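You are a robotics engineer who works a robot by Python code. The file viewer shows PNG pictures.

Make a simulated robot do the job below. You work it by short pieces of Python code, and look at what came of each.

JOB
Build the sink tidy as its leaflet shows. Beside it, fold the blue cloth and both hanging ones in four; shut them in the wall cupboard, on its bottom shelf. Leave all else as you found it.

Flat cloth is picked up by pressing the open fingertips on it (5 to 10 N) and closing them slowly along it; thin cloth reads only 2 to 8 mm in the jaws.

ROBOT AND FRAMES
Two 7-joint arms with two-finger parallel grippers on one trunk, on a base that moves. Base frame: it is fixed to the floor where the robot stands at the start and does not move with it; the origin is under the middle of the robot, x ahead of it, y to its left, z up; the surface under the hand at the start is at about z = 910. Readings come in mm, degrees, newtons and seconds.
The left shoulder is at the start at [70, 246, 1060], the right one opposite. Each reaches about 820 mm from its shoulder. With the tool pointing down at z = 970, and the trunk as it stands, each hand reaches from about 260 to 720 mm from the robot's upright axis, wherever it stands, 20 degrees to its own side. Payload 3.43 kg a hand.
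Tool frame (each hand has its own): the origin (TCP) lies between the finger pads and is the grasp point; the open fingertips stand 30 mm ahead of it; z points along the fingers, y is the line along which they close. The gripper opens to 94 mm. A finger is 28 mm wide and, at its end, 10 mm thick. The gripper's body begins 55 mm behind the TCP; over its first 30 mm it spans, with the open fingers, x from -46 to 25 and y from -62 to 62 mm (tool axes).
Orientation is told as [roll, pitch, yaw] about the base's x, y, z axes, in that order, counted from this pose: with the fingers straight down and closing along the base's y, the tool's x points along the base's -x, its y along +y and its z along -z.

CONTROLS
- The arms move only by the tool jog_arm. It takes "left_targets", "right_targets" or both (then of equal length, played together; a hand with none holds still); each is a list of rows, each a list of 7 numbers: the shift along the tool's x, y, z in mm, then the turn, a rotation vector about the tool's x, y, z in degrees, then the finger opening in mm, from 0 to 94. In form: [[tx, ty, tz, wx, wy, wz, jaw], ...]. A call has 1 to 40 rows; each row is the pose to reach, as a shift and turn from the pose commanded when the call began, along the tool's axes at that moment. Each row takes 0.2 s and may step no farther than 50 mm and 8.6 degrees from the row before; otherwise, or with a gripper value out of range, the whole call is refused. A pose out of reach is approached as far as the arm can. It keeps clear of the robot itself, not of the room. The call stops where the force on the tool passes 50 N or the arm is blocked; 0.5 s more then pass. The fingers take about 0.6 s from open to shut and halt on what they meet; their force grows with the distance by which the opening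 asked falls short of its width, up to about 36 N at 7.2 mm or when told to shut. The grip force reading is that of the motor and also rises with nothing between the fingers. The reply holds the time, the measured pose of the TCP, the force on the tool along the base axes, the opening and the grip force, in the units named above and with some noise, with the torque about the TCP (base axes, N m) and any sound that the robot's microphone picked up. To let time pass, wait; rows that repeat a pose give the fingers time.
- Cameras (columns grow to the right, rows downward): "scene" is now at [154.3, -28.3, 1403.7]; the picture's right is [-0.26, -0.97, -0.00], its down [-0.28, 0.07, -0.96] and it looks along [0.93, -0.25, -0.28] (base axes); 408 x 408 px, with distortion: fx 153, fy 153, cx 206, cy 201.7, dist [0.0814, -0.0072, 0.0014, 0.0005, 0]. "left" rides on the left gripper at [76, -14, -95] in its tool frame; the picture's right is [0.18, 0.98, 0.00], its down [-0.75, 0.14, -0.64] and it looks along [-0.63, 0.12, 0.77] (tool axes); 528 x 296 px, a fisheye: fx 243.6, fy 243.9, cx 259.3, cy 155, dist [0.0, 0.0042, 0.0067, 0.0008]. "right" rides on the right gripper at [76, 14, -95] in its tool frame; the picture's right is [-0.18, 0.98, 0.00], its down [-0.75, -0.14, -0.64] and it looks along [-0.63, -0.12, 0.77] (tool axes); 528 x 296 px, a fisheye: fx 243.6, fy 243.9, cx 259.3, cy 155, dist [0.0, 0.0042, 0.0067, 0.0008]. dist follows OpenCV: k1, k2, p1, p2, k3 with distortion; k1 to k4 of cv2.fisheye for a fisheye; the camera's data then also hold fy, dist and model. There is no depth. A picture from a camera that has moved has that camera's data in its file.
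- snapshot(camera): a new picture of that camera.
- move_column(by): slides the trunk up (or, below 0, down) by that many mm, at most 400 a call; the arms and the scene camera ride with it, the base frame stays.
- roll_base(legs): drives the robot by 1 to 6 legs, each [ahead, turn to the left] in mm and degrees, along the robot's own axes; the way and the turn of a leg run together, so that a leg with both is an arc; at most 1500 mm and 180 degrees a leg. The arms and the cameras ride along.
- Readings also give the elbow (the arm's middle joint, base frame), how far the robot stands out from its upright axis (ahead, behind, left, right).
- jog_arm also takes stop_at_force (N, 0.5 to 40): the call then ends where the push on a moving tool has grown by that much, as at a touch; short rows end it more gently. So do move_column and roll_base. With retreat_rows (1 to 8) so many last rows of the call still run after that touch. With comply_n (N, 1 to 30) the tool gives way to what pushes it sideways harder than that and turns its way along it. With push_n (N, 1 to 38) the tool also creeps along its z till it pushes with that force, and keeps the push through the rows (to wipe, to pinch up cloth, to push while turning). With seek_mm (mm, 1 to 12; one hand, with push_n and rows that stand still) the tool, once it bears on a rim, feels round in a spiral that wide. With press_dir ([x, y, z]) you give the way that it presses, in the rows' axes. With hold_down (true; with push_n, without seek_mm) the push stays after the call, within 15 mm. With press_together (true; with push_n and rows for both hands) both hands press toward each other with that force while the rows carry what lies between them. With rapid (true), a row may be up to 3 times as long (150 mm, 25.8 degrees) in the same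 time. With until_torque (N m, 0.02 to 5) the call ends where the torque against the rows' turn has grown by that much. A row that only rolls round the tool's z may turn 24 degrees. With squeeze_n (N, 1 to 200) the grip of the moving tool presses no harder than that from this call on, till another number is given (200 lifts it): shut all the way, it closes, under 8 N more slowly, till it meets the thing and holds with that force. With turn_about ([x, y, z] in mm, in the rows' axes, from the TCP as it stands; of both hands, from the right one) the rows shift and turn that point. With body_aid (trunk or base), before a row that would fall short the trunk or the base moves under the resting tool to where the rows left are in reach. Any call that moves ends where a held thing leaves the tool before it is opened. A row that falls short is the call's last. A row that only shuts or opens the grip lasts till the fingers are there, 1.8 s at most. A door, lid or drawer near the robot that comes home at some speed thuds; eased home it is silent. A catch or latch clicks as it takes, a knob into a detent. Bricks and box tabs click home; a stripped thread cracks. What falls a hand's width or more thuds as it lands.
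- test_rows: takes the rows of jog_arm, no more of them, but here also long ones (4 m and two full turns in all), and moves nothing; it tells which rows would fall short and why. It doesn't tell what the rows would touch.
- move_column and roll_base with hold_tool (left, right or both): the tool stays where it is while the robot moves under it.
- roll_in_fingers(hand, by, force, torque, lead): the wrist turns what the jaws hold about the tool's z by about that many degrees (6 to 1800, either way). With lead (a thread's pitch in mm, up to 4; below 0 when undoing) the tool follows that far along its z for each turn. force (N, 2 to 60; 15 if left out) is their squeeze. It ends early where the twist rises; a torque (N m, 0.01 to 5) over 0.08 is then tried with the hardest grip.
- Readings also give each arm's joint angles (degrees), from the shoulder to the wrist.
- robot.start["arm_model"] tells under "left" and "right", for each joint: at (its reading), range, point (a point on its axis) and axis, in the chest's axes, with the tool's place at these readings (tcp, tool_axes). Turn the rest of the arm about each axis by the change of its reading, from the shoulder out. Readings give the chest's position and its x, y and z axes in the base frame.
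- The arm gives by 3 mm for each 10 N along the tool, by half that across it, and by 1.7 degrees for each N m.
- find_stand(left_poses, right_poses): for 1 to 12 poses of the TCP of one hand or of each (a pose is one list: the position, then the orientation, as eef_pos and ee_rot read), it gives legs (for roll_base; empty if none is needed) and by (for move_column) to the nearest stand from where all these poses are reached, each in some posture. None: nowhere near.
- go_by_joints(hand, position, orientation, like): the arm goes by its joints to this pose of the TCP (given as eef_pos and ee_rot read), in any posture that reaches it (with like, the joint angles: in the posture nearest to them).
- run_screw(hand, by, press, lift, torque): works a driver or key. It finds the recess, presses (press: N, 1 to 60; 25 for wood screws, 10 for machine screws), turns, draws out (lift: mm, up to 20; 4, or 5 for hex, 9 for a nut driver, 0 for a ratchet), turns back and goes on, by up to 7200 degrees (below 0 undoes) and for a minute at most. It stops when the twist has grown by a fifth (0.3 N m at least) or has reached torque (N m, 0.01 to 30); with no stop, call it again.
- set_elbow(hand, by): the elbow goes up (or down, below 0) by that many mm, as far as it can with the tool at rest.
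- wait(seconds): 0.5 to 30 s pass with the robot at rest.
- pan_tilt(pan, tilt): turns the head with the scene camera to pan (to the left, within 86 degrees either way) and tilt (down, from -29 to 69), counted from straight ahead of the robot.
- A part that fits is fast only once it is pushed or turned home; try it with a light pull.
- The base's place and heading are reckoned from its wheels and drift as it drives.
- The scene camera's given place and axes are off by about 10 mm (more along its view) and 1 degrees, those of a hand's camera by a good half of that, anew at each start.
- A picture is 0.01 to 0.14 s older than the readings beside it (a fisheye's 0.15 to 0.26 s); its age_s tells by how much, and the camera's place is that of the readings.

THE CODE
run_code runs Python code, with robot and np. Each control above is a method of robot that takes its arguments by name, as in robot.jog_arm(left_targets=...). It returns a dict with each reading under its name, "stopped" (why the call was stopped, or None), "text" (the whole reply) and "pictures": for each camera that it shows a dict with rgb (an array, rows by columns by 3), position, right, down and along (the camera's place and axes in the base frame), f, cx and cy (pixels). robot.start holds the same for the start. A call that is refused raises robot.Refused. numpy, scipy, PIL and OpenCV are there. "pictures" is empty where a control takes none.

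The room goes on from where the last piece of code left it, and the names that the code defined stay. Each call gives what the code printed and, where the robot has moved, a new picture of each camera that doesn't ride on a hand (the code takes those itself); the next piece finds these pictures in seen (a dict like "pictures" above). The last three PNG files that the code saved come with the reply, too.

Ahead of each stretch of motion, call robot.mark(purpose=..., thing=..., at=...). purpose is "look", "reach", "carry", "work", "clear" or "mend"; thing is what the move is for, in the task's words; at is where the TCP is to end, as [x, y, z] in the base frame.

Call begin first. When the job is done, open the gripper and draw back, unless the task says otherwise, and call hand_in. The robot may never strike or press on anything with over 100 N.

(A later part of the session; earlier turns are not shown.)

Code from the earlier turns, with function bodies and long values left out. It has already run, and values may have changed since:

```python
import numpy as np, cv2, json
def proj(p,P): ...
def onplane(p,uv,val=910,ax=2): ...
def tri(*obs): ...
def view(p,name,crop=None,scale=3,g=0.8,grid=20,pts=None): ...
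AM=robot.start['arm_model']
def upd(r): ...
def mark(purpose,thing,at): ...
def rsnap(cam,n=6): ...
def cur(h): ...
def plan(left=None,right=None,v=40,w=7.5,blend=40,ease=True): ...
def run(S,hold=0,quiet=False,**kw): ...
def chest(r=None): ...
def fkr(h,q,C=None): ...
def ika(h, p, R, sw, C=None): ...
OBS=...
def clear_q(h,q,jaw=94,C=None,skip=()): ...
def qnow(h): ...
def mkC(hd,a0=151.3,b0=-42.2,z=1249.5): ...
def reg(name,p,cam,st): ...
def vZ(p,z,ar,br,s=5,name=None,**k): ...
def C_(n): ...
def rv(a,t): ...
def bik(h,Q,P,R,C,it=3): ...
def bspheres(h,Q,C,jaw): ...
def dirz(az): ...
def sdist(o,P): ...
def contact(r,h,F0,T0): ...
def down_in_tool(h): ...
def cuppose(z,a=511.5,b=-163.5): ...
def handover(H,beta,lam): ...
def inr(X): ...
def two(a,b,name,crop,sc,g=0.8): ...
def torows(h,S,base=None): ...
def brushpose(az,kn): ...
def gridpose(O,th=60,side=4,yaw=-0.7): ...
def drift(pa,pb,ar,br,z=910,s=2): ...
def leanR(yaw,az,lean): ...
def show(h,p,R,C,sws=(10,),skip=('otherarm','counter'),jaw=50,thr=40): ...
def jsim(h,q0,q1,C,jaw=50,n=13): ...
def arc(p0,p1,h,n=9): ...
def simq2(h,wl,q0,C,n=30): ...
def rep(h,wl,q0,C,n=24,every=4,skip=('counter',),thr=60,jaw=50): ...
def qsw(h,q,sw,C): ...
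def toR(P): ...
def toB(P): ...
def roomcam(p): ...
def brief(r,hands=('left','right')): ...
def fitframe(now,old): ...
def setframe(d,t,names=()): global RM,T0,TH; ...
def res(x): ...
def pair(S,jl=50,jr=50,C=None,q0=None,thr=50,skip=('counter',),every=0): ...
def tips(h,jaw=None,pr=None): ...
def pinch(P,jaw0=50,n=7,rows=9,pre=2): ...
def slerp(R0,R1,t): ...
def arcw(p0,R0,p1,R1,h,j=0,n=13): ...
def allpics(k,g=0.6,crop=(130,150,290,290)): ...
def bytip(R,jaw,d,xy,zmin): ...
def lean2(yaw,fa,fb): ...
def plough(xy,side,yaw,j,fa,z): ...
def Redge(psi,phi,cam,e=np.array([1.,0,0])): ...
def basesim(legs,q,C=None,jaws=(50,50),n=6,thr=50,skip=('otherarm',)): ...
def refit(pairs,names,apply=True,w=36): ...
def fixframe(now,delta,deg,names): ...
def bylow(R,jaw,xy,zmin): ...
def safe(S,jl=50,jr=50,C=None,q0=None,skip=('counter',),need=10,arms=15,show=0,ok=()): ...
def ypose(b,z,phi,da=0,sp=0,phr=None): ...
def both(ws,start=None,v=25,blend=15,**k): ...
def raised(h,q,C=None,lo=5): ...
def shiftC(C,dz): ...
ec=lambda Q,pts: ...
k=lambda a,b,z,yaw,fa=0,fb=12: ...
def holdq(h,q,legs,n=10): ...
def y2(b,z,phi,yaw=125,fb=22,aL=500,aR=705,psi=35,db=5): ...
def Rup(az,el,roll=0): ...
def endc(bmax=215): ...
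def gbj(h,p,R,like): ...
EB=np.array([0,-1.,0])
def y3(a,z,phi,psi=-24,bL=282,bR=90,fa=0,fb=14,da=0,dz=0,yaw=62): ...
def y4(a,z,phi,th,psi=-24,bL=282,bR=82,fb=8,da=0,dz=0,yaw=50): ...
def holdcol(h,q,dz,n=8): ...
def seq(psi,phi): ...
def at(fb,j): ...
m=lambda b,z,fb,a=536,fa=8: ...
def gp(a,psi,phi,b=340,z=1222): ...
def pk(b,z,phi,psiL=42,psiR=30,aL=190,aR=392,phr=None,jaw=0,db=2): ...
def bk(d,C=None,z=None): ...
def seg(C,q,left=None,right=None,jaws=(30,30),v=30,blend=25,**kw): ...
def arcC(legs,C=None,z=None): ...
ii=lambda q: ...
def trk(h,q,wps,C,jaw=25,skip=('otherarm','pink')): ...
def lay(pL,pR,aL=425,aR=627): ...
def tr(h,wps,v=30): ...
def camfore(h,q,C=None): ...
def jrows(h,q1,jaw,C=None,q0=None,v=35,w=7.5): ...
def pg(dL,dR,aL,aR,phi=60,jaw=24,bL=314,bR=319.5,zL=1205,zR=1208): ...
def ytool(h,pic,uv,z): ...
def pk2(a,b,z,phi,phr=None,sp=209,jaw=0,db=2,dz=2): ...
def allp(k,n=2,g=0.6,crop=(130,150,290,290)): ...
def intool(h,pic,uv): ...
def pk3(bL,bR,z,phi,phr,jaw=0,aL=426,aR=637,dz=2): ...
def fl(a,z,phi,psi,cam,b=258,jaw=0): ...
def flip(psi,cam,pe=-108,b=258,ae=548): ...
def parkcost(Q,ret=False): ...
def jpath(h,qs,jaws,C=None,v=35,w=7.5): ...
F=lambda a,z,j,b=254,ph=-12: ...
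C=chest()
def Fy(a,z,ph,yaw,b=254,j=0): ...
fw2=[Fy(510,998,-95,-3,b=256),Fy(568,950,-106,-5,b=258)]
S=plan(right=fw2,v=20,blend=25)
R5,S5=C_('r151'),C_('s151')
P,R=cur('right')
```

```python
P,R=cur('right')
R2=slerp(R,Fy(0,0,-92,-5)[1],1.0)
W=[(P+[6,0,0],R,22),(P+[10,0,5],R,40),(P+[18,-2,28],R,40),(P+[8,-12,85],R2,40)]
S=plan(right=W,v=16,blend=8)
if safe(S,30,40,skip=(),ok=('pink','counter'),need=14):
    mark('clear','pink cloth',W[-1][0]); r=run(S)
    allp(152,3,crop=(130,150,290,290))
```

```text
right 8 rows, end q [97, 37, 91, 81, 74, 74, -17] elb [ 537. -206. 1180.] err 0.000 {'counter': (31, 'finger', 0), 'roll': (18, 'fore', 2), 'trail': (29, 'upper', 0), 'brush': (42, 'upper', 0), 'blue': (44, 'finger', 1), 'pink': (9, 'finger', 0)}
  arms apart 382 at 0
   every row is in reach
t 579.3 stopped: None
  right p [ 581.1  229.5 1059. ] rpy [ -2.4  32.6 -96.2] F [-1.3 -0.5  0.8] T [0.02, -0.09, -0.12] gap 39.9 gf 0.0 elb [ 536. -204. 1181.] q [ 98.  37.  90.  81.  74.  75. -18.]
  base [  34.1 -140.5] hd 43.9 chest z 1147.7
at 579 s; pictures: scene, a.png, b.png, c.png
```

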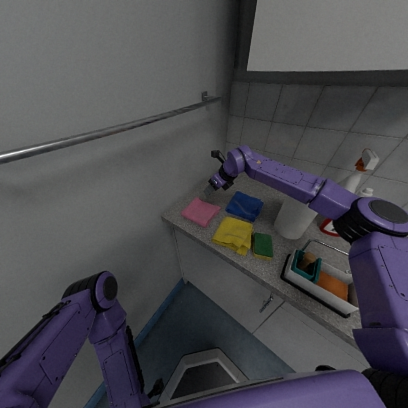

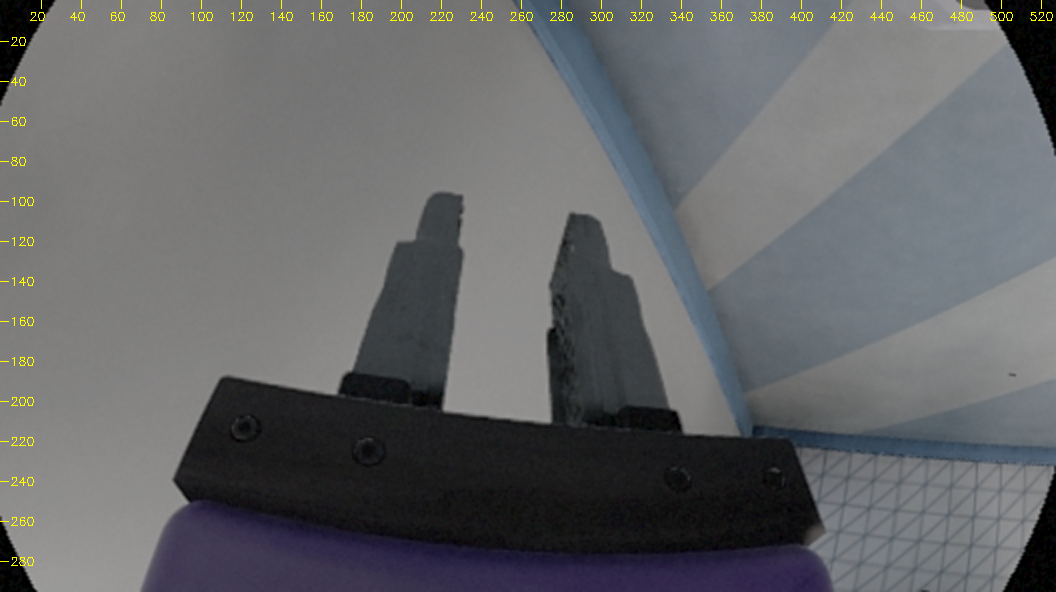

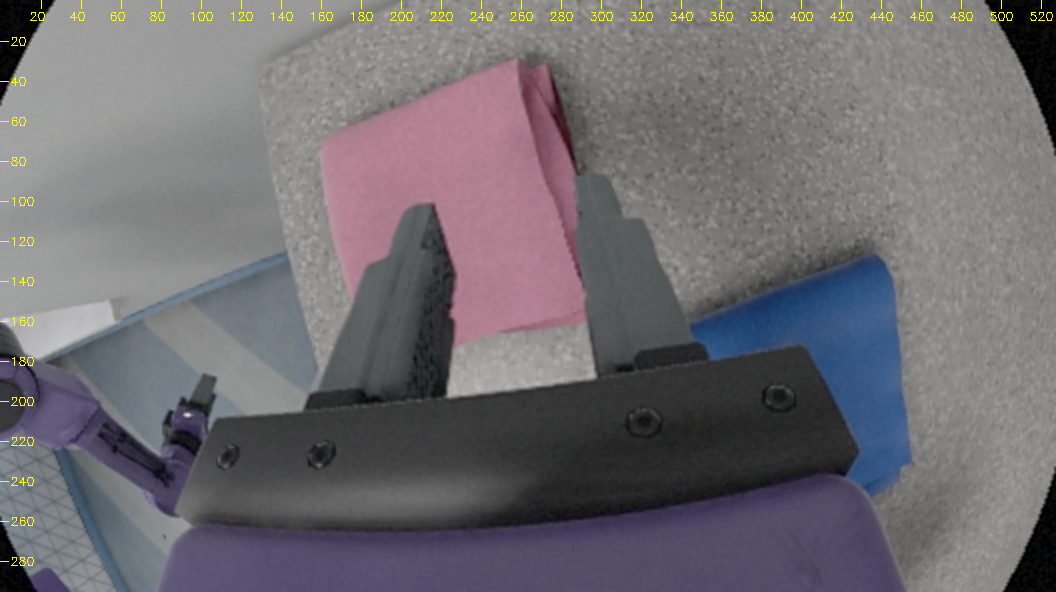

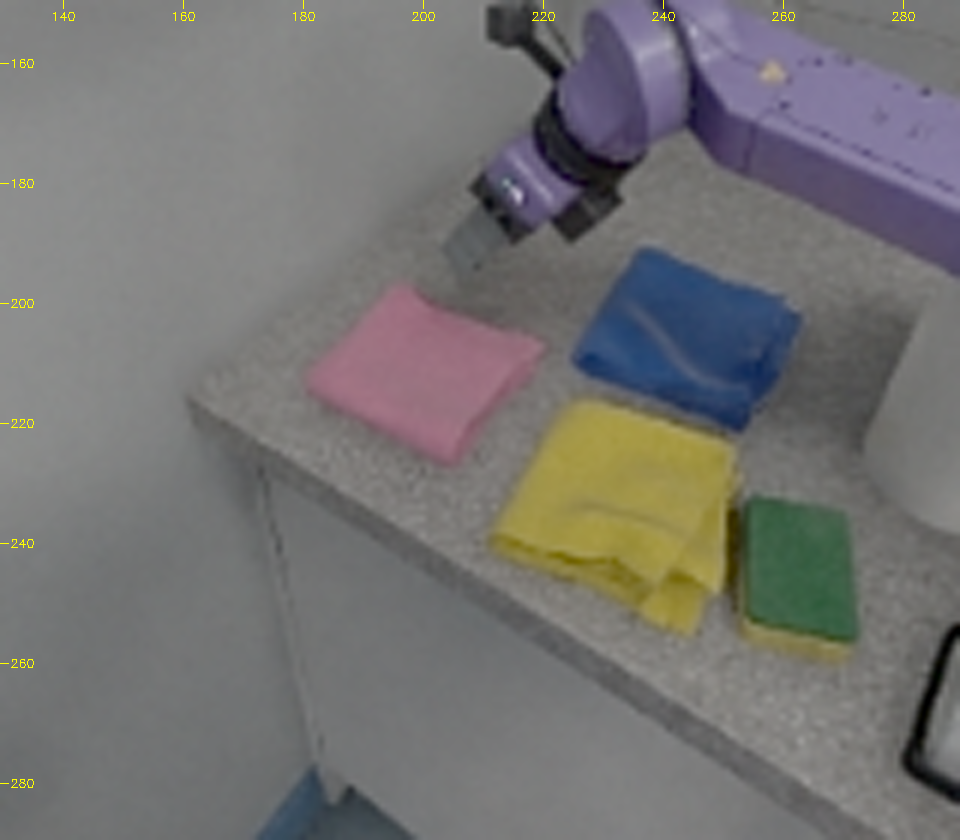

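```python
R6,S6=C_('r152'),C_('s152')
print([np.round(onplane(R6,uv,z)[0]).tolist() for uv,z in [((259,29),928),((274,32),917),((161,70),922),((175,150),922),((228,172),922),((293,158),920),((291,145),928)]])
print([np.round(onplane(S6,uv,922)[0]).tolist() for uv in [(180.5,213),(205,226.5),(220,207),(196,196.5)]])
OBS['pink']=('box',[465,195,900],[608,340,930])
C=chest()
def dn(a,b,z,yaw,j=70,fa=0,fb=0): R=lean2(yaw,fa,fb); return (np.array([a,b,z])-30*R[:,2],R,j)
for y0,y1 in [(-90,90),(-90,-270),(0,-180),(-180,0),(-135,45),(-45,-225)]:
    c0=trk('right',qnow('right'),[dn(535,268,928,y0)],C,jaw=70,skip=('otherarm','counter','pink'))
    c=trk('right',c0[0],[dn(535-80*t,268,926,y0+(y1-y0)*t) for t in (0.25,0.5,0.75,1)],C,jaw=70,skip=('otherarm','counter','pink'))
    print(y0,y1,ii(c0[0]),c0[1],'->',ii(c[0]),np.round(fkr('right',c[0],C)[2][3]),c[1])
```

```text
[[592.0, 340.0, 928.0], [607.0, 337.0, 917.0], [469.0, 334.0, 922.0], [464.0, 237.0, 922.0], [520.0, 198.0, 922.0], [593.0, 197.0, 920.0], [594.0, 212.0, 928.0]]
[[479.0, 341.0, 922.0], [481.0, 197.0, 922.0], [621.0, 207.0, 922.0], [617.0, 355.0, 922.0]]
-90 90 [97, 3, 74, 42, 75, 102, -41] err 0.000 mg (26, 2) eb -56  -> [117, 23, 60, 76, 80, 78, -170] [ 499. -158. 1260.] err 1.065 mg (1, 7) eb -57 
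-90 -270 [97, 3, 74, 42, 75, 102, -41] err 0.000 mg (26, 2) eb -56  -> [92, 6, 86, 59, 60, 106, 153] [ 465.  -67. 1157.] err 0.000 mg (18, 7) eb -57 
0 -180 [98, 3, 71, 42, 78, 100, -130] err 0.000 mg (25, 2) eb -56  -> [95, 6, 81, 60, 66, 103, 64] [ 464.  -67. 1169.] err 0.000 mg (25, 2) eb -56 
-180 0 [94, 4, 80, 42, 67, 105, 48] err 0.000 mg (26, 2) eb -57  -> [100, 5, 73, 59, 77, 98, -114] [ 460.  -65. 1188.] err 0.000 mg (26, 2) eb -58 
-135 45 [95, 3, 76, 42, 72, 103, 4] err 0.000 mg (26, 2) eb -57  -> [101, 5, 71, 59, 79, 96, -159] [ 458.  -65. 1192.] err 0.000 mg (13, 7) eb -57 
-45 -225 [97, 3, 72, 42, 77, 101, -86] err 0.000 mg (25, 2) eb -56  -> [94, 6, 83, 60, 64, 104, 109] [ 465.  -67. 1164.] err 0.000 mg (26, 2) eb -56
at 579 s; pictures: none, as the robot has not moved
```

```python
mark('look','wall cupboard',cur('right')[0])
r=robot.pan_tilt(pan=-36,tilt=20); upd(r)
reg('s153',rsnap('scene',8),'scene',153)
S7=C_('s153'); print(S7['position'])
view(S7,'a.png',scale=3,g=0.6)
uv=proj(S7,np.array([[668,-249,1446],[668,-249,1610.]])); print(uv)
c=uv.mean(0); view(S7,'b.png',crop=(int(c[0]-45),int(c[1]-55),int(c[0]+45),int(c[1]+55)),scale=9,g=0.6)
```

```text
[ 166.1  -97.4 1495.6]
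[[280.4 159.2]
 [292.7  90.2]]
at 581 s; pictures: scene, a.png, b.png
```

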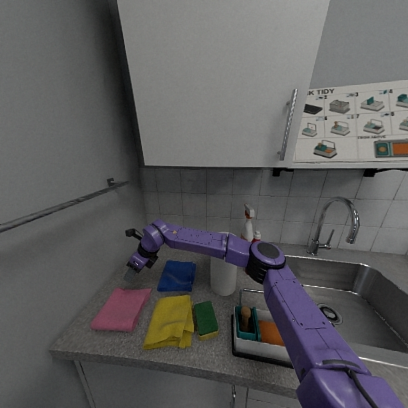

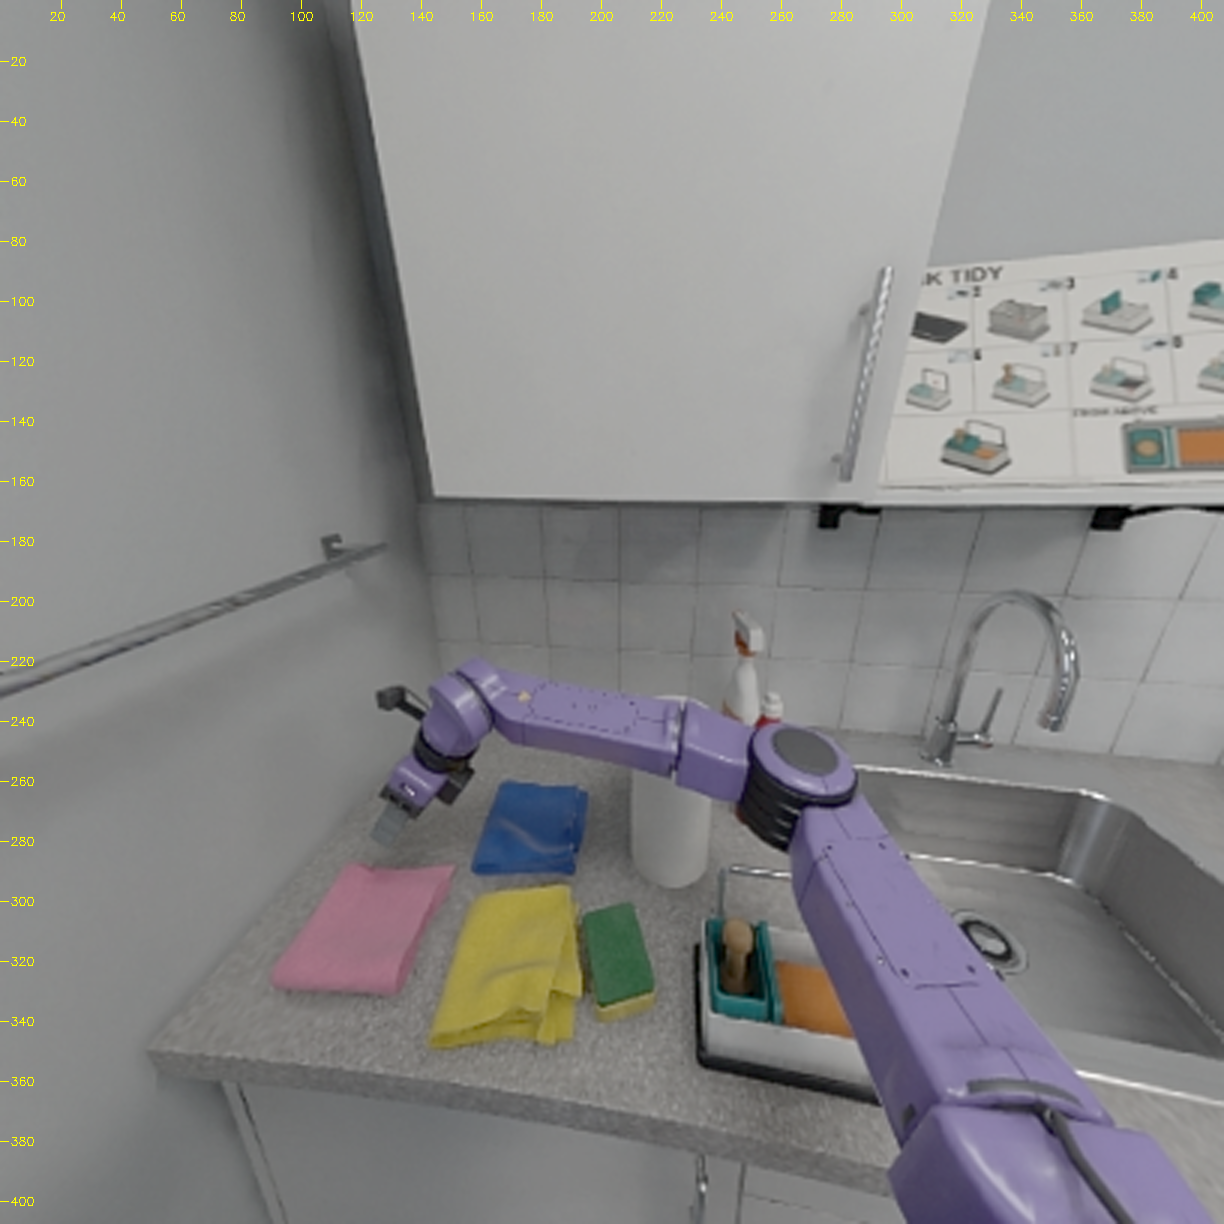

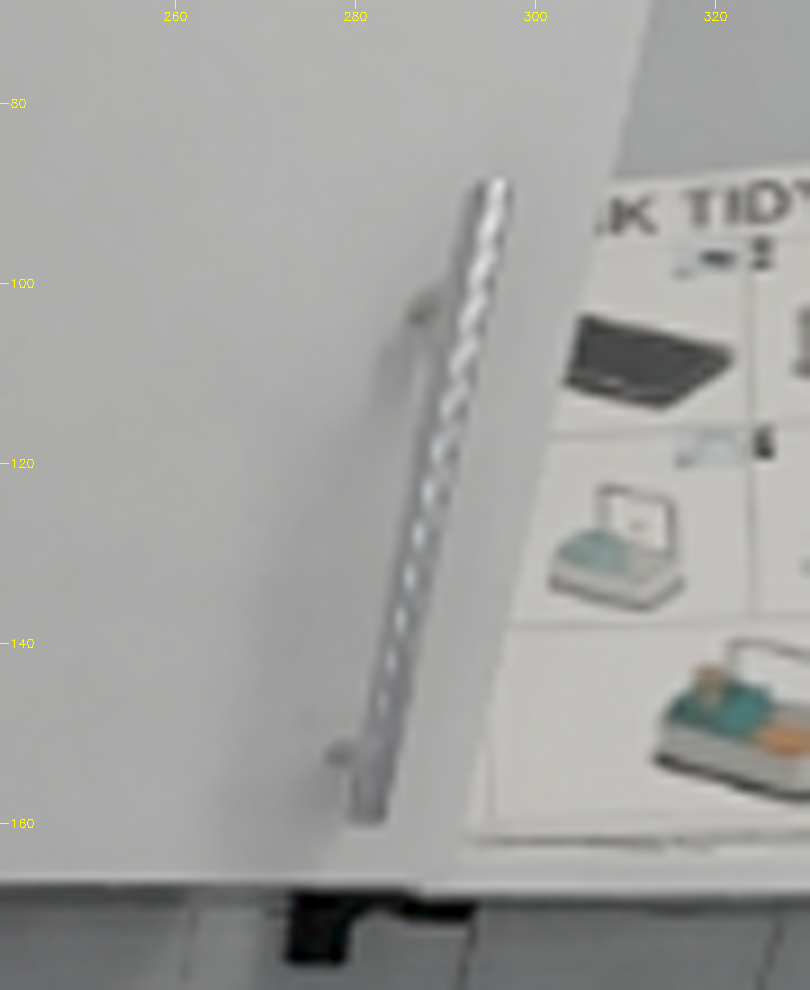

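```python
HG=np.array([713.,197.]); HB=np.array([668.,-251.])
def Rz(d): return rv(np.array([0,0,1.]),np.radians(d))
def doorpose(th,R0,z=1452,off=(0,0),follow=1.0,jaw=0):
    p=np.r_[HG,0]+Rz(-th)@np.r_[HB+np.array(off)-HG,z]; return p,Rz(-th*follow)@R0,jaw
def Rupx(el,az=0,cam=1):
    """fingers raised by el toward azimuth az, closing level; cam=1: camera on the upper side, -1: lower side"""
    z=np.cos(np.radians(el))*dirz(az)+np.sin(np.radians(el))*np.array([0,0,1.]); x=cam*(-np.sin(np.radians(el))*dirz(az)+np.cos(np.radians(el))*np.array([0,0,1.]))
    return np.stack([x,np.cross(z,x),z],1)
for zc in (1148,1060):
  Cx=mkC(43.9,34,-139,zc); print('chest',zc)
  for th in (0,25,45,70,92):
    p,R,_=doorpose(th,Rupx(90,0,1))
    print(' th',th); show('right',p,R,Cx,sws=(50,90,120),skip=('otherarm','cupboard','handle'),jaw=30)
```

```text
chest 1148
 th 0
right [668, -251, 1452] wd 429
     sw 50 -
     sw 90 -
     sw 120 -
 th 25
right [483, -190, 1452] wd 266
     sw 50 -
     sw 90 -
     sw 120 -
 th 45
right [364, -88, 1452] wd 239
     sw 50 -
     sw 90 -
     sw 120 -
 th 70
right [277, 86, 1452] wd 373
     sw 50 [137, 21, 70, 118, -103, 138, -69] {}
     sw 90 [98, 23, 103, 118, -104, 95, -60] {}
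     sw 120 -
 th 92
right [267, 258, 1452] wd 538
     sw 50 [124, -7, 70, 73, -93, 124, -70] {'rail': (-23, 'cam')}
     sw 90 [99, -5, 99, 73, -112, 96, -64] {'rail': (-23, 'cam')}
     sw 120 [81, -11, 120, 73, 92, -75, 168] | [81, -11, 120, 73, -130, 75, -54] {'rail': (-23, 'cam')}
chest 1060
 th 0
right [668, -251, 1452] wd 460
     sw 50 -
     sw 90 -
     sw 120 -
 th 25
right [483, -190, 1452] wd 314
     sw 50 -
     sw 90 -
     sw 120 -
 th 45
right [364, -88, 1452] wd 292
     sw 50 -
     sw 90 [112, 64, 113, 136, 153, -82, -147] | [112, 64, 113, 136, -74, 82, -15] {}
     sw 120 -
 th 70
right [277, 86, 1452] wd 408
     sw 50 [142, 23, 76, 110, -82, 119, -53] {}
     sw 90 [105, 20, 111, 110, -91, 85, -55] {}
     sw 120 -
 th 92
right [267, 258, 1452] wd 563
     sw 50 [130, -9, 75, 63, -80, 108, -57] {'rail': (-23, 'cam')}
     sw 90 [107, -9, 105, 63, -104, 85, -56] {'rail': (-23, 'cam')}
     sw 120 -
at 581 s; pictures: none, as the robot has not moved
```

```python
for zc in (1148,1050):
  Cx=mkC(43.9,34,-139,zc); print('chest',zc)
  for th in (0,25,45,70,92):
    p,R,_=doorpose(th,Rupx(90,0,-1))
    print(' th',th,end=' '); show('right',p,R,Cx,sws=(30,60,90,120),skip=('otherarm','cupboard','handle'),jaw=30)
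```

```text
chest 1148
 th 0 right [668, -251, 1452] wd 429
     sw 30 -
     sw 60 -
     sw 90 -
     sw 120 -
 th 25 right [483, -190, 1452] wd 266
     sw 30 -
     sw 60 -
     sw 90 -
     sw 120 -
 th 45 right [364, -88, 1452] wd 239
     sw 30 -
     sw 60 -
     sw 90 -
     sw 120 -
 th 70 right [277, 86, 1452] wd 373
     sw 30 -
     sw 60 [128, 24, 78, 118, -102, 127, 113] {}
     sw 90 [98, 23, 103, 118, 133, -95, -2] | [98, 23, 103, 118, -104, 95, 120] {}
     sw 120 -
 th 92 right [267, 258, 1452] wd 538
     sw 30 [136, -13, 56, 73, -159, -136, 34] | [136, -13, 56, 73, -82, 136, 111] {'rail': (38, 'grip')}
     sw 60 [118, -6, 77, 73, 161, -117, 10] | [118, -6, 77, 73, -98, 117, 111] {'rail': (38, 'grip')}
     sw 90 [99, -5, 99, 73, 126, -96, -6] | [99, -5, 99, 73, -112, 96, 116] {'rail': (38, 'grip')}
     sw 120 [81, -11, 120, 73, 92, -75, -12] | [81, -11, 120, 73, -130, 75, 126] {'rail': (38, 'grip')}
chest 1050
 th 0 right [668, -251, 1452] wd 464
     sw 30 -
     sw 60 -
     sw 90 -
     sw 120 -
 th 25 right [483, -190, 1452] wd 321
     sw 30 -
     sw 60 -
     sw 90 -
     sw 120 -
 th 45 right [364, -88, 1452] wd 299
     sw 30 -
     sw 60 -
     sw 90 [113, 63, 113, 135, 154, -81, 32] | [113, 63, 113, 135, -72, 81, 166] {}
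     sw 120 -
 th 70 right [277, 86, 1452] wd 413
     sw 30 [160, 16, 61, 109, -159, -130, 47] | [160, 16, 61, 109, -73, 130, 134] {}
     sw 60 [134, 24, 86, 109, -83, 109, 127] {}
     sw 90 [106, 20, 112, 109, 138, -84, -6] | [106, 20, 112, 109, -90, 84, 126] {}
     sw 120 -
 th 92 right [267, 258, 1452] wd 567
     sw 30 [141, -13, 60, 62, -65, 114, 128] {'rail': (38, 'grip')}
     sw 60 [125, -8, 83, 62, 157, -101, 6] | [125, -8, 83, 62, -85, 101, 123] {'rail': (38, 'grip')}
     sw 90 [108, -9, 106, 62, 125, -84, -7] | [108, -9, 106, 62, -103, 84, 125] {'rail': (38, 'grip')}
     sw 120 -
at 581 s; pictures: none, as the robot has not moved
```

```python
import itertools,time
def headobs(C,pan=-36):
    c,A=C; hd=np.degrees(np.arctan2(A[1,0],A[0,0])); hc=c+70*dirz(hd)+35*dirz(hd+pan)+[0,0,330]
    return {'head':('sph',np.array([hc,c+60*dirz(hd)+[0,0,200]]),np.array([105.,80.])),'torso':('sph',np.array([c+[0,0,z] for z in (60,-60,-180,-300)]),np.array([140.,140,130,120]))}
def doorclear(X,r,th):
    Y=(X-np.r_[HG,0])@Rz(-th); return sdist(('box',[0,-497,1419],[19,2,2200]),Y.reshape(-1,3)).reshape(X.shape[:-1])-r
lim=np.array(AM['right']['range']); res=[]; t0=time.time()
for hd,back,zc in itertools.product((44,34,24,14),(0,70),(1148,1070)):
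    b0=np.array([34,-139])-back*dirz(44)[:2]; Cx=mkC(hd,b0[0],b0[1],zc); ho=headobs(Cx,8-hd)
    Q=[];R0s=[];tag=[]
    for el,az,cam in itertools.product((90,72,55,35),(0,30,60),(1,-1)):
        R0=Rupx(el,az,cam); p,R,_=doorpose(0,R0,z=1458 if el>50 else 1490)
        for sw in (30,60,90,120):
            for x in ika('right',p,R,sw,Cx): Q.append(x); R0s.append(R0); tag.append((el,az,cam,sw))
    if not Q: continue
    Q=np.array(Q); Q0=Q.copy(); R0s=np.array(R0s); zz=np.array([1458 if t[0]>50 else 1490 for t in tag]); n=len(Q)
    thmax=np.zeros(n); alive=np.ones(n,bool); Qe=Q.copy()
    for th in range(0,93,4):
        P=np.tile(doorpose(th,np.eye(3))[0],(n,1)); P[:,2]=zz; R=Rz(-th)@R0s
        for _ in range(2): Q,e=bik('right',Q,P,R,Cx)
        X,r,_,_=bspheres('right',Q,Cx,14); good=(e<0.01)&(np.minimum(Q-lim[:,0],lim[:,1]-Q).min(1)>3)
        for k_ in ('roll','trail','brush','tidy','rail','counter','redbottle'): good&=(sdist(OBS[k_],X.reshape(-1,3)).reshape(n,-1)-r).min(1)>25
        good&=(sdist(ho['head'],X.reshape(-1,3)).reshape(n,-1)-r).min(1)>10
        good&=doorclear(X,r,th).min(1)>3
        alive&=good; thmax[alive]=th; Qe[alive]=Q[alive]
    for i in np.argsort(-thmax)[:2]: print(hd,back,zc,tag[i],thmax[i],ii(Q0[i]),ii(Qe[i]))
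print(time.time()-t0)
```

```text
44 0 1148 (35, 0, -1, 120) 32.0 [142, 97, 88, 124, -155, -73, 75] [98, 42, 134, 133, -160, -158, 67]
44 0 1148 (35, 0, 1, 120) 32.0 [143, 97, 87, 124, -155, -73, -105] [98, 42, 134, 133, -160, -158, -113]
44 0 1070 (55, 0, 1, 120) 76.0 [157, 95, 69, 116, -37, 55, 58] [124, -7, 91, 66, -129, 150, -79]
44 0 1070 (72, 0, 1, 120) 48.0 [-2, 83, -137, 109, -72, 50, 87] [-10, 141, -123, 129, -88, 155, -42]
44 70 1148 (90, 60, 1, 90) 92.0 [156, 80, 35, 90, -109, 95, 161] [121, -15, 63, 51, -84, 117, 8]
44 70 1148 (90, 30, 1, 90) 88.0 [156, 80, 35, 90, -109, 95, 131] [125, -8, 64, 65, -88, 123, -26]
44 70 1070 (90, 0, -1, 120) 92.0 [80, 73, 136, 83, 98, -63, 148] [108, -18, 104, 38, 119, -85, 10]
44 70 1070 (90, 60, 1, 120) 92.0 [80, 73, 136, 83, 98, -63, 28] [108, -18, 104, 38, 119, -85, -110]
34 0 1148 (90, 60, 1, 90) 88.0 [136, 77, 57, 97, -108, 95, 159] [122, -14, 78, 70, -94, 119, -1]
34 0 1148 (90, 30, 1, 90) 88.0 [136, 77, 57, 97, -108, 95, 129] [122, -14, 78, 70, -94, 119, -31]
34 0 1070 (90, 30, 1, 90) 88.0 [144, 71, 56, 90, -98, 86, 134] [136, -17, 72, 62, -74, 112, -19]
34 0 1070 (90, 0, -1, 120) 88.0 [79, 68, 138, 90, 101, -61, 144] [111, -16, 103, 62, 131, -89, 2]
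34 70 1148 (90, 0, 1, 60) 84.0 [145, 52, 28, 81, -98, 119, 96] [126, -16, 67, 62, -86, 122, -47]
34 70 1148 (90, 0, 1, 90) 84.0 [113, 65, 78, 81, -110, 95, 102] [108, -13, 90, 62, -105, 103, -45]
34 70 1070 (90, 0, 1, 120) 84.0 [89, 56, 127, 73, 95, -65, -30] [108, -17, 105, 52, 123, -86, -166]
34 70 1070 (90, 0, 1, 90) 84.0 [124, 59, 74, 73, -102, 86, 108] [122, -16, 84, 52, -88, 99, -37]
24 0 1148 (90, 0, 1, 90) 84.0 [110, 61, 83, 88, -109, 95, 100] [108, -20, 95, 69, -106, 103, -51]
24 0 1148 (90, 30, 1, 90) 84.0 [110, 61, 83, 88, -109, 95, 130] [108, -20, 95, 69, -106, 103, -21]
24 0 1070 (90, 0, 1, 60) 80.0 [147, 45, 37, 80, -87, 107, 104] [150, -18, 68, 72, -65, 123, -38]
24 0 1070 (90, 0, 1, 90) 80.0 [120, 56, 81, 80, -101, 86, 106] [125, -14, 91, 72, -88, 104, -44]
24 70 1148 (90, 0, 1, 30) 76.0 [138, 24, 17, 68, -79, 132, 101] [138, -20, 62, 71, -80, 134, -39]
24 70 1148 (90, 0, 1, 60) 76.0 [127, 39, 47, 68, -96, 115, 100] [123, -14, 78, 71, -94, 120, -40]
24 70 1070 (90, 0, 1, 60) 76.0 [131, 35, 49, 59, -87, 102, 110] [137, -17, 72, 62, -73, 113, -27]
24 70 1070 (90, 0, 1, 120) 76.0 [93, 37, 124, 59, 91, -69, -23] [105, -18, 110, 62, 120, -83, -160]
14 0 1148 (90, 0, 1, 60) 76.0 [127, 36, 52, 75, -97, 117, 99] [126, -18, 85, 80, -96, 122, -46]
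14 0 1148 (90, 0, 1, 90) 76.0 [103, 42, 89, 75, -111, 95, 104] [102, -20, 102, 80, -110, 96, -40]
14 0 1070 (90, 0, 1, 60) 76.0 [131, 32, 53, 66, -87, 104, 109] [144, -19, 79, 71, -72, 119, -32]
14 0 1070 (90, 0, 1, 90) 76.0 [111, 37, 89, 66, -104, 86, 110] [119, -19, 101, 71, -93, 98, -35]
14 70 1148 (90, 0, 1, 90) 72.0 [101, 25, 90, 50, 123, -95, -11] [117, -19, 87, 69, 155, -112, -136]
14 70 1148 (90, 0, 1, 60) 72.0 [115, 21, 58, 50, -94, 110, 109] [120, -20, 84, 69, -96, 115, -30]
14 70 1070 (90, 0, 1, 90) 68.0 [109, 17, 91, 36, 120, -85, -9] [124, -14, 91, 70, 156, -103, -134]
14 70 1070 (90, 0, 1, 60) 68.0 [119, 15, 60, 36, -85, 96, 121] [136, -14, 79, 70, -78, 113, -18]
9.812453746795654
at 581 s; pictures: none, as the robot has not moved
```

```python
h='right'
w0=dn(535,268,930,-70)
S=plan(right=[dn(542,264,960,-72),w0],v=30,blend=15)
if safe(S,30,70,skip=(),ok=('pink','counter')):
    mark('reach','pink cloth',w0[0]); r=run(S)
    p,R=cur(h)
    rows=[(p,R,70)]*2+[(p+[-3*i,0,0],Rz(-6*i)@R,70) for i in range(1,6)]
    mark('work','pink cloth',rows[-1][0])
    r=run({h:rows},push_n=4,press_dir=down_in_tool(h))
    allp(154,3,crop=(60,230,220,380))
```

```text
right 8 rows, end q [97, 3, 73, 42, 76, 102, -61] elb [ 453.  -57. 1175.] err 0.000 {'leftwall': (36, 'cam', 7), 'counter': (21, 'finger', 7), 'pink': (-1, 'finger', 7)}
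  arms apart 323 at 7
   every row is in reach
t 582.9 stopped: None
  right p [534.7 268.1 960.9] rpy [ -0.3   0.  -69.8] F [ 0.1 -0.3  0.7] T [0.05, 0.02, -0.01] gap 68.9 gf 0.0 elb [ 452.  -56. 1175.] q [ 97.   3.  73.  41.  76. 102. -61.]
  base [  34.1 -140.5] hd 43.9 chest z 1147.7
t 585.0 stopped: None
  right p [519.1 267.9 957.4] rpy [  -0.1    0.1 -100. ] F [0.7 0.1 2.9] T [-0.0, 0.02, 0.04] gap 68.7 gf 0.0 elb [ 458.  -62. 1175.] q [ 97.   4.  74.  46.  75. 101. -27.]
  base [  34.1 -140.5] hd 43.9 chest z 1147.7
   right off by [-0.6 -0.1 -3.5]
at 585 s; pictures: scene, a.png, b.png, c.png
```

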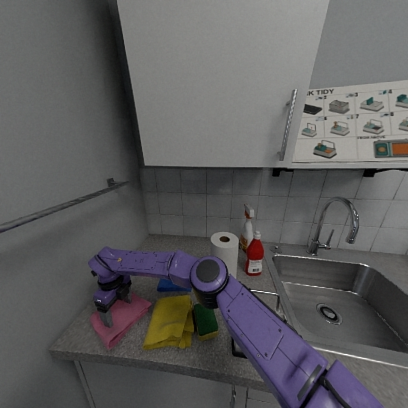

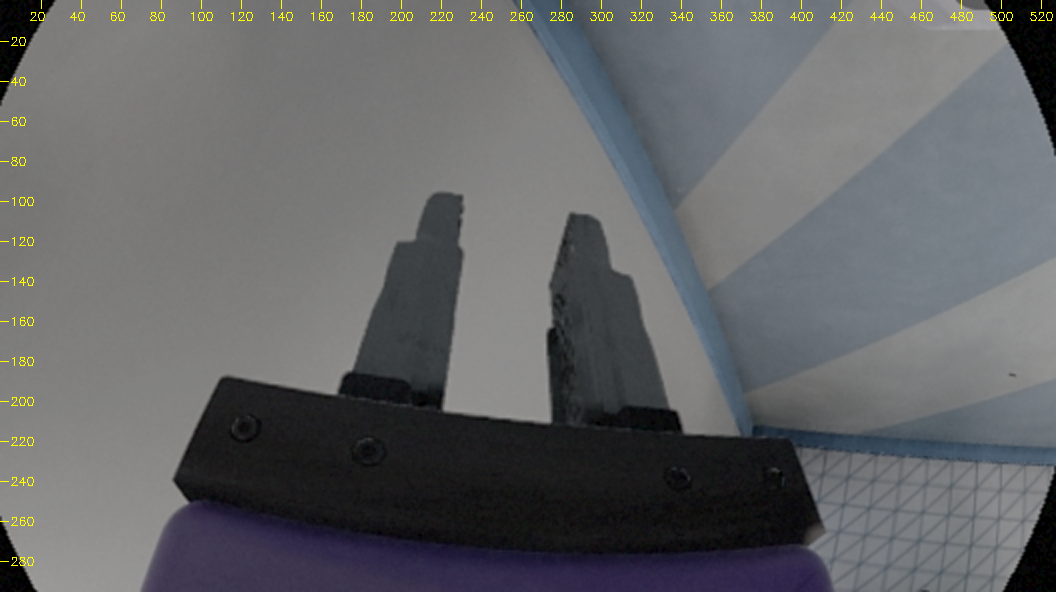

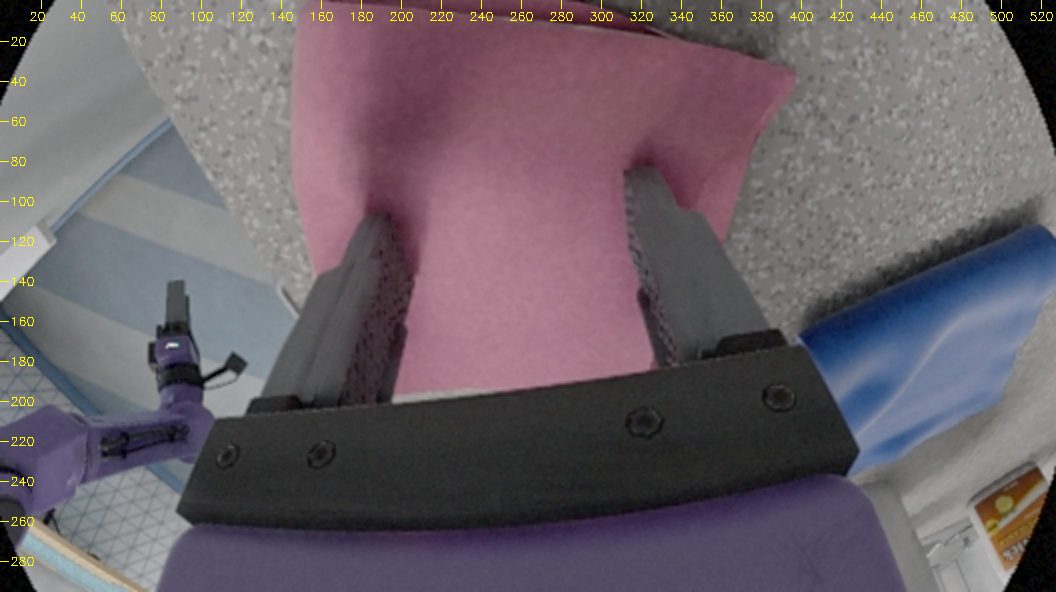

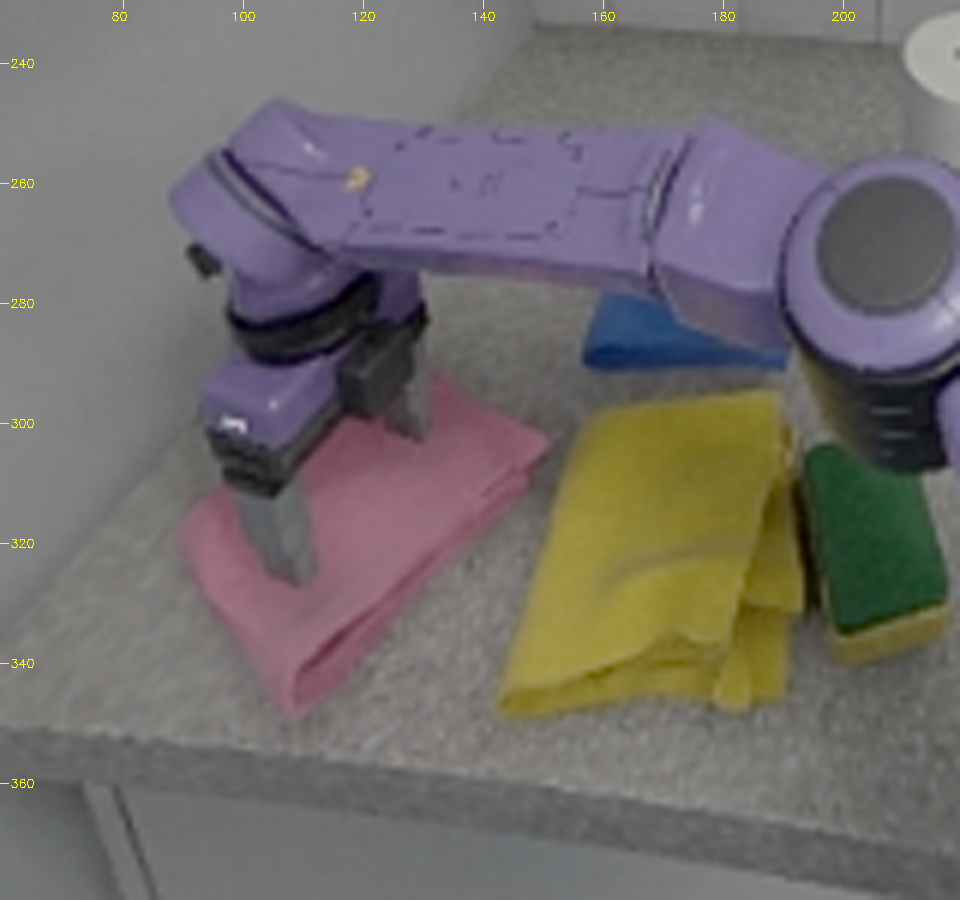

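```python
vZ(C_('s154'),920,(400,660),(150,400),s=4,name='a.png',g=0.7); vZ(C_('s153'),920,(400,660),(150,400),s=4,name='b.png',g=0.7); vZ(C_('r154'),925,(400,660),(150,400),s=4,name='c.png',g=0.7)
```

```text
at 585 s; pictures: a.png, b.png, c.png
```

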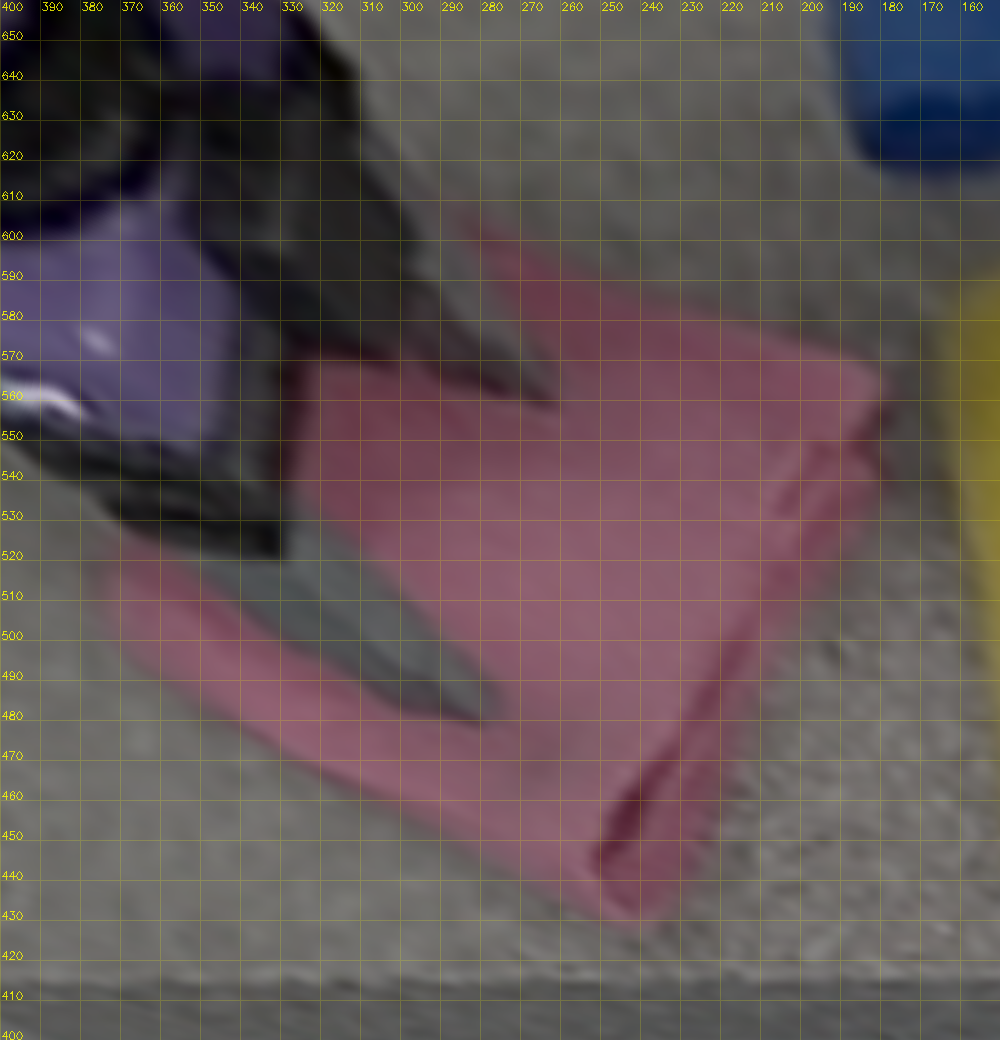

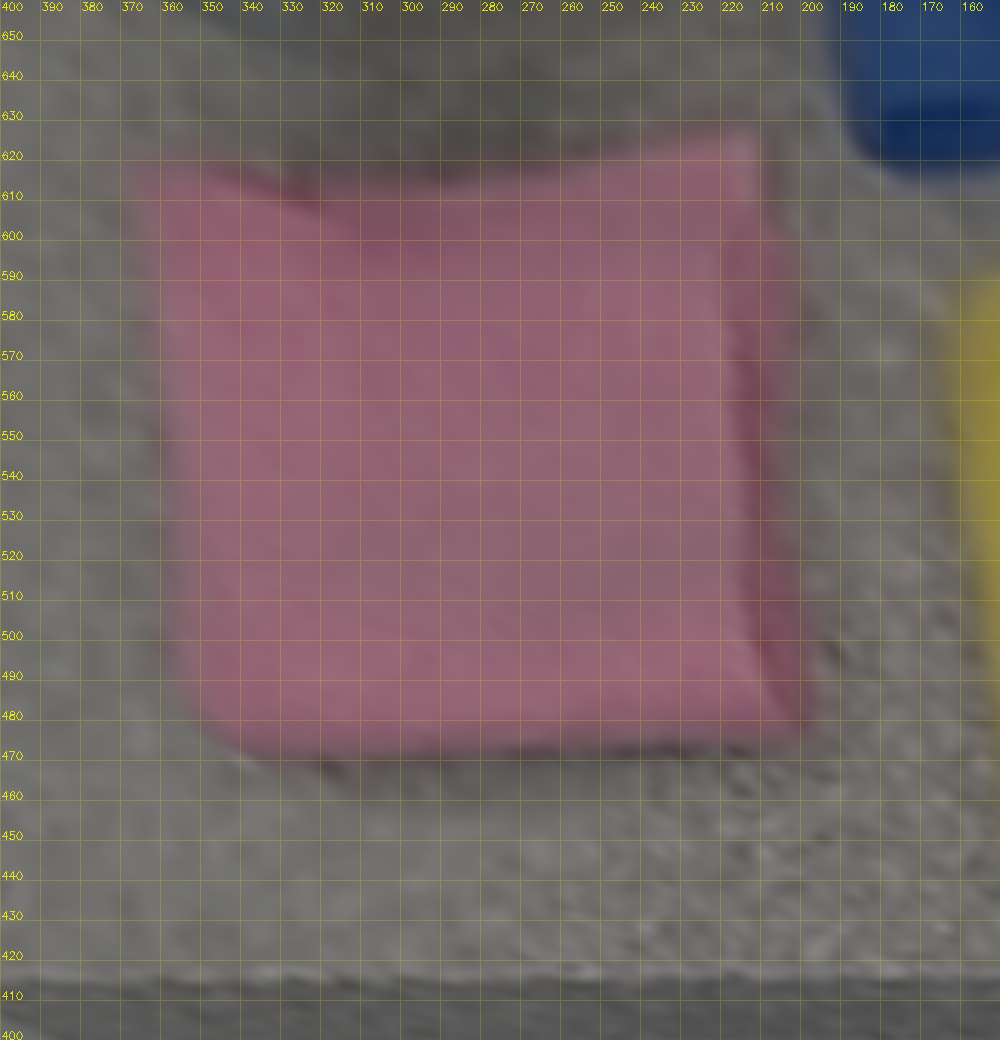

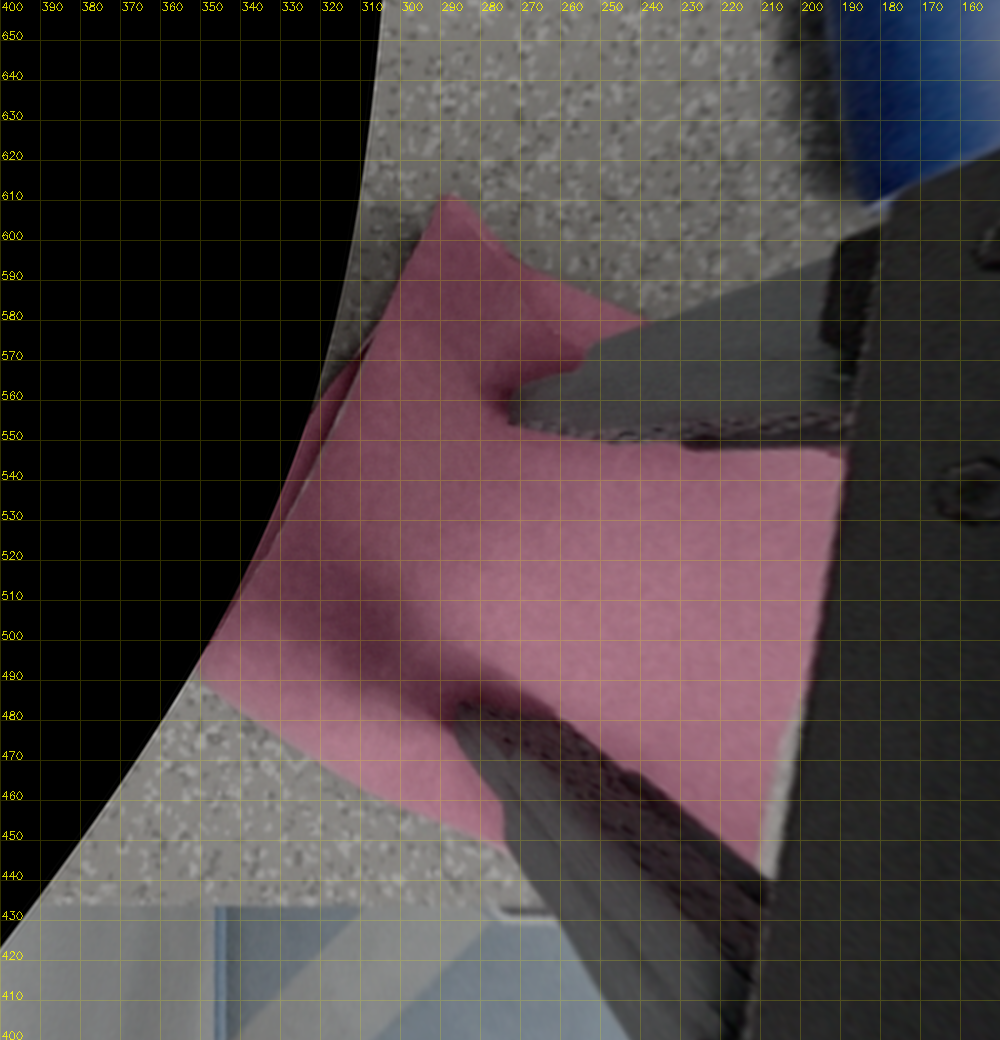

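```python
p,R=cur(h); rows=[]
for i in range(1,20):
    t=i/19; rows.append((p+[3*min(1,4*t),9*min(1,4*t),0],Rz(-150*t)@R,70))
pe=rows[-1][0]; Re=rows[-1][1]
for t in (0.12,0.35,0.62,0.86,1.0): rows.append((pe+np.array([-69,-15,0])*t,Re,70))
S={h:rows}
if safe(S,30,70,skip=(),ok=('pink','counter')):
    mark('work','pink cloth',rows[-1][0])
    r=run(S,push_n=4,press_dir=down_in_tool(h))
    allp(155,3,crop=(40,240,200,390))
```

```text
right 24 rows, end q [95, 8, 82, 62, 65, 104, 135] elb [ 469.  -73. 1167.] err 0.000 {'leftwall': (43, 'cam', 0), 'counter': (18, 'finger', 0), 'pink': (-4, 'finger', 0)}
  arms apart 234 at 23
   every row is in reach
t 590.4 stopped: None
  right p [453.8 262.4 955.8] rpy [ -0.3   0.  110.1] F [0.8 0.6 3.6] T [-0.05, -0.08, -0.02] gap 68.7 gf 0.0 elb [ 469.  -73. 1167.] q [ 95.   8.  82.  62.  65. 103. 135.]
  base [  34.1 -140.5] hd 43.9 chest z 1147.7
at 591 s; pictures: scene, a.png, b.png, c.png
```

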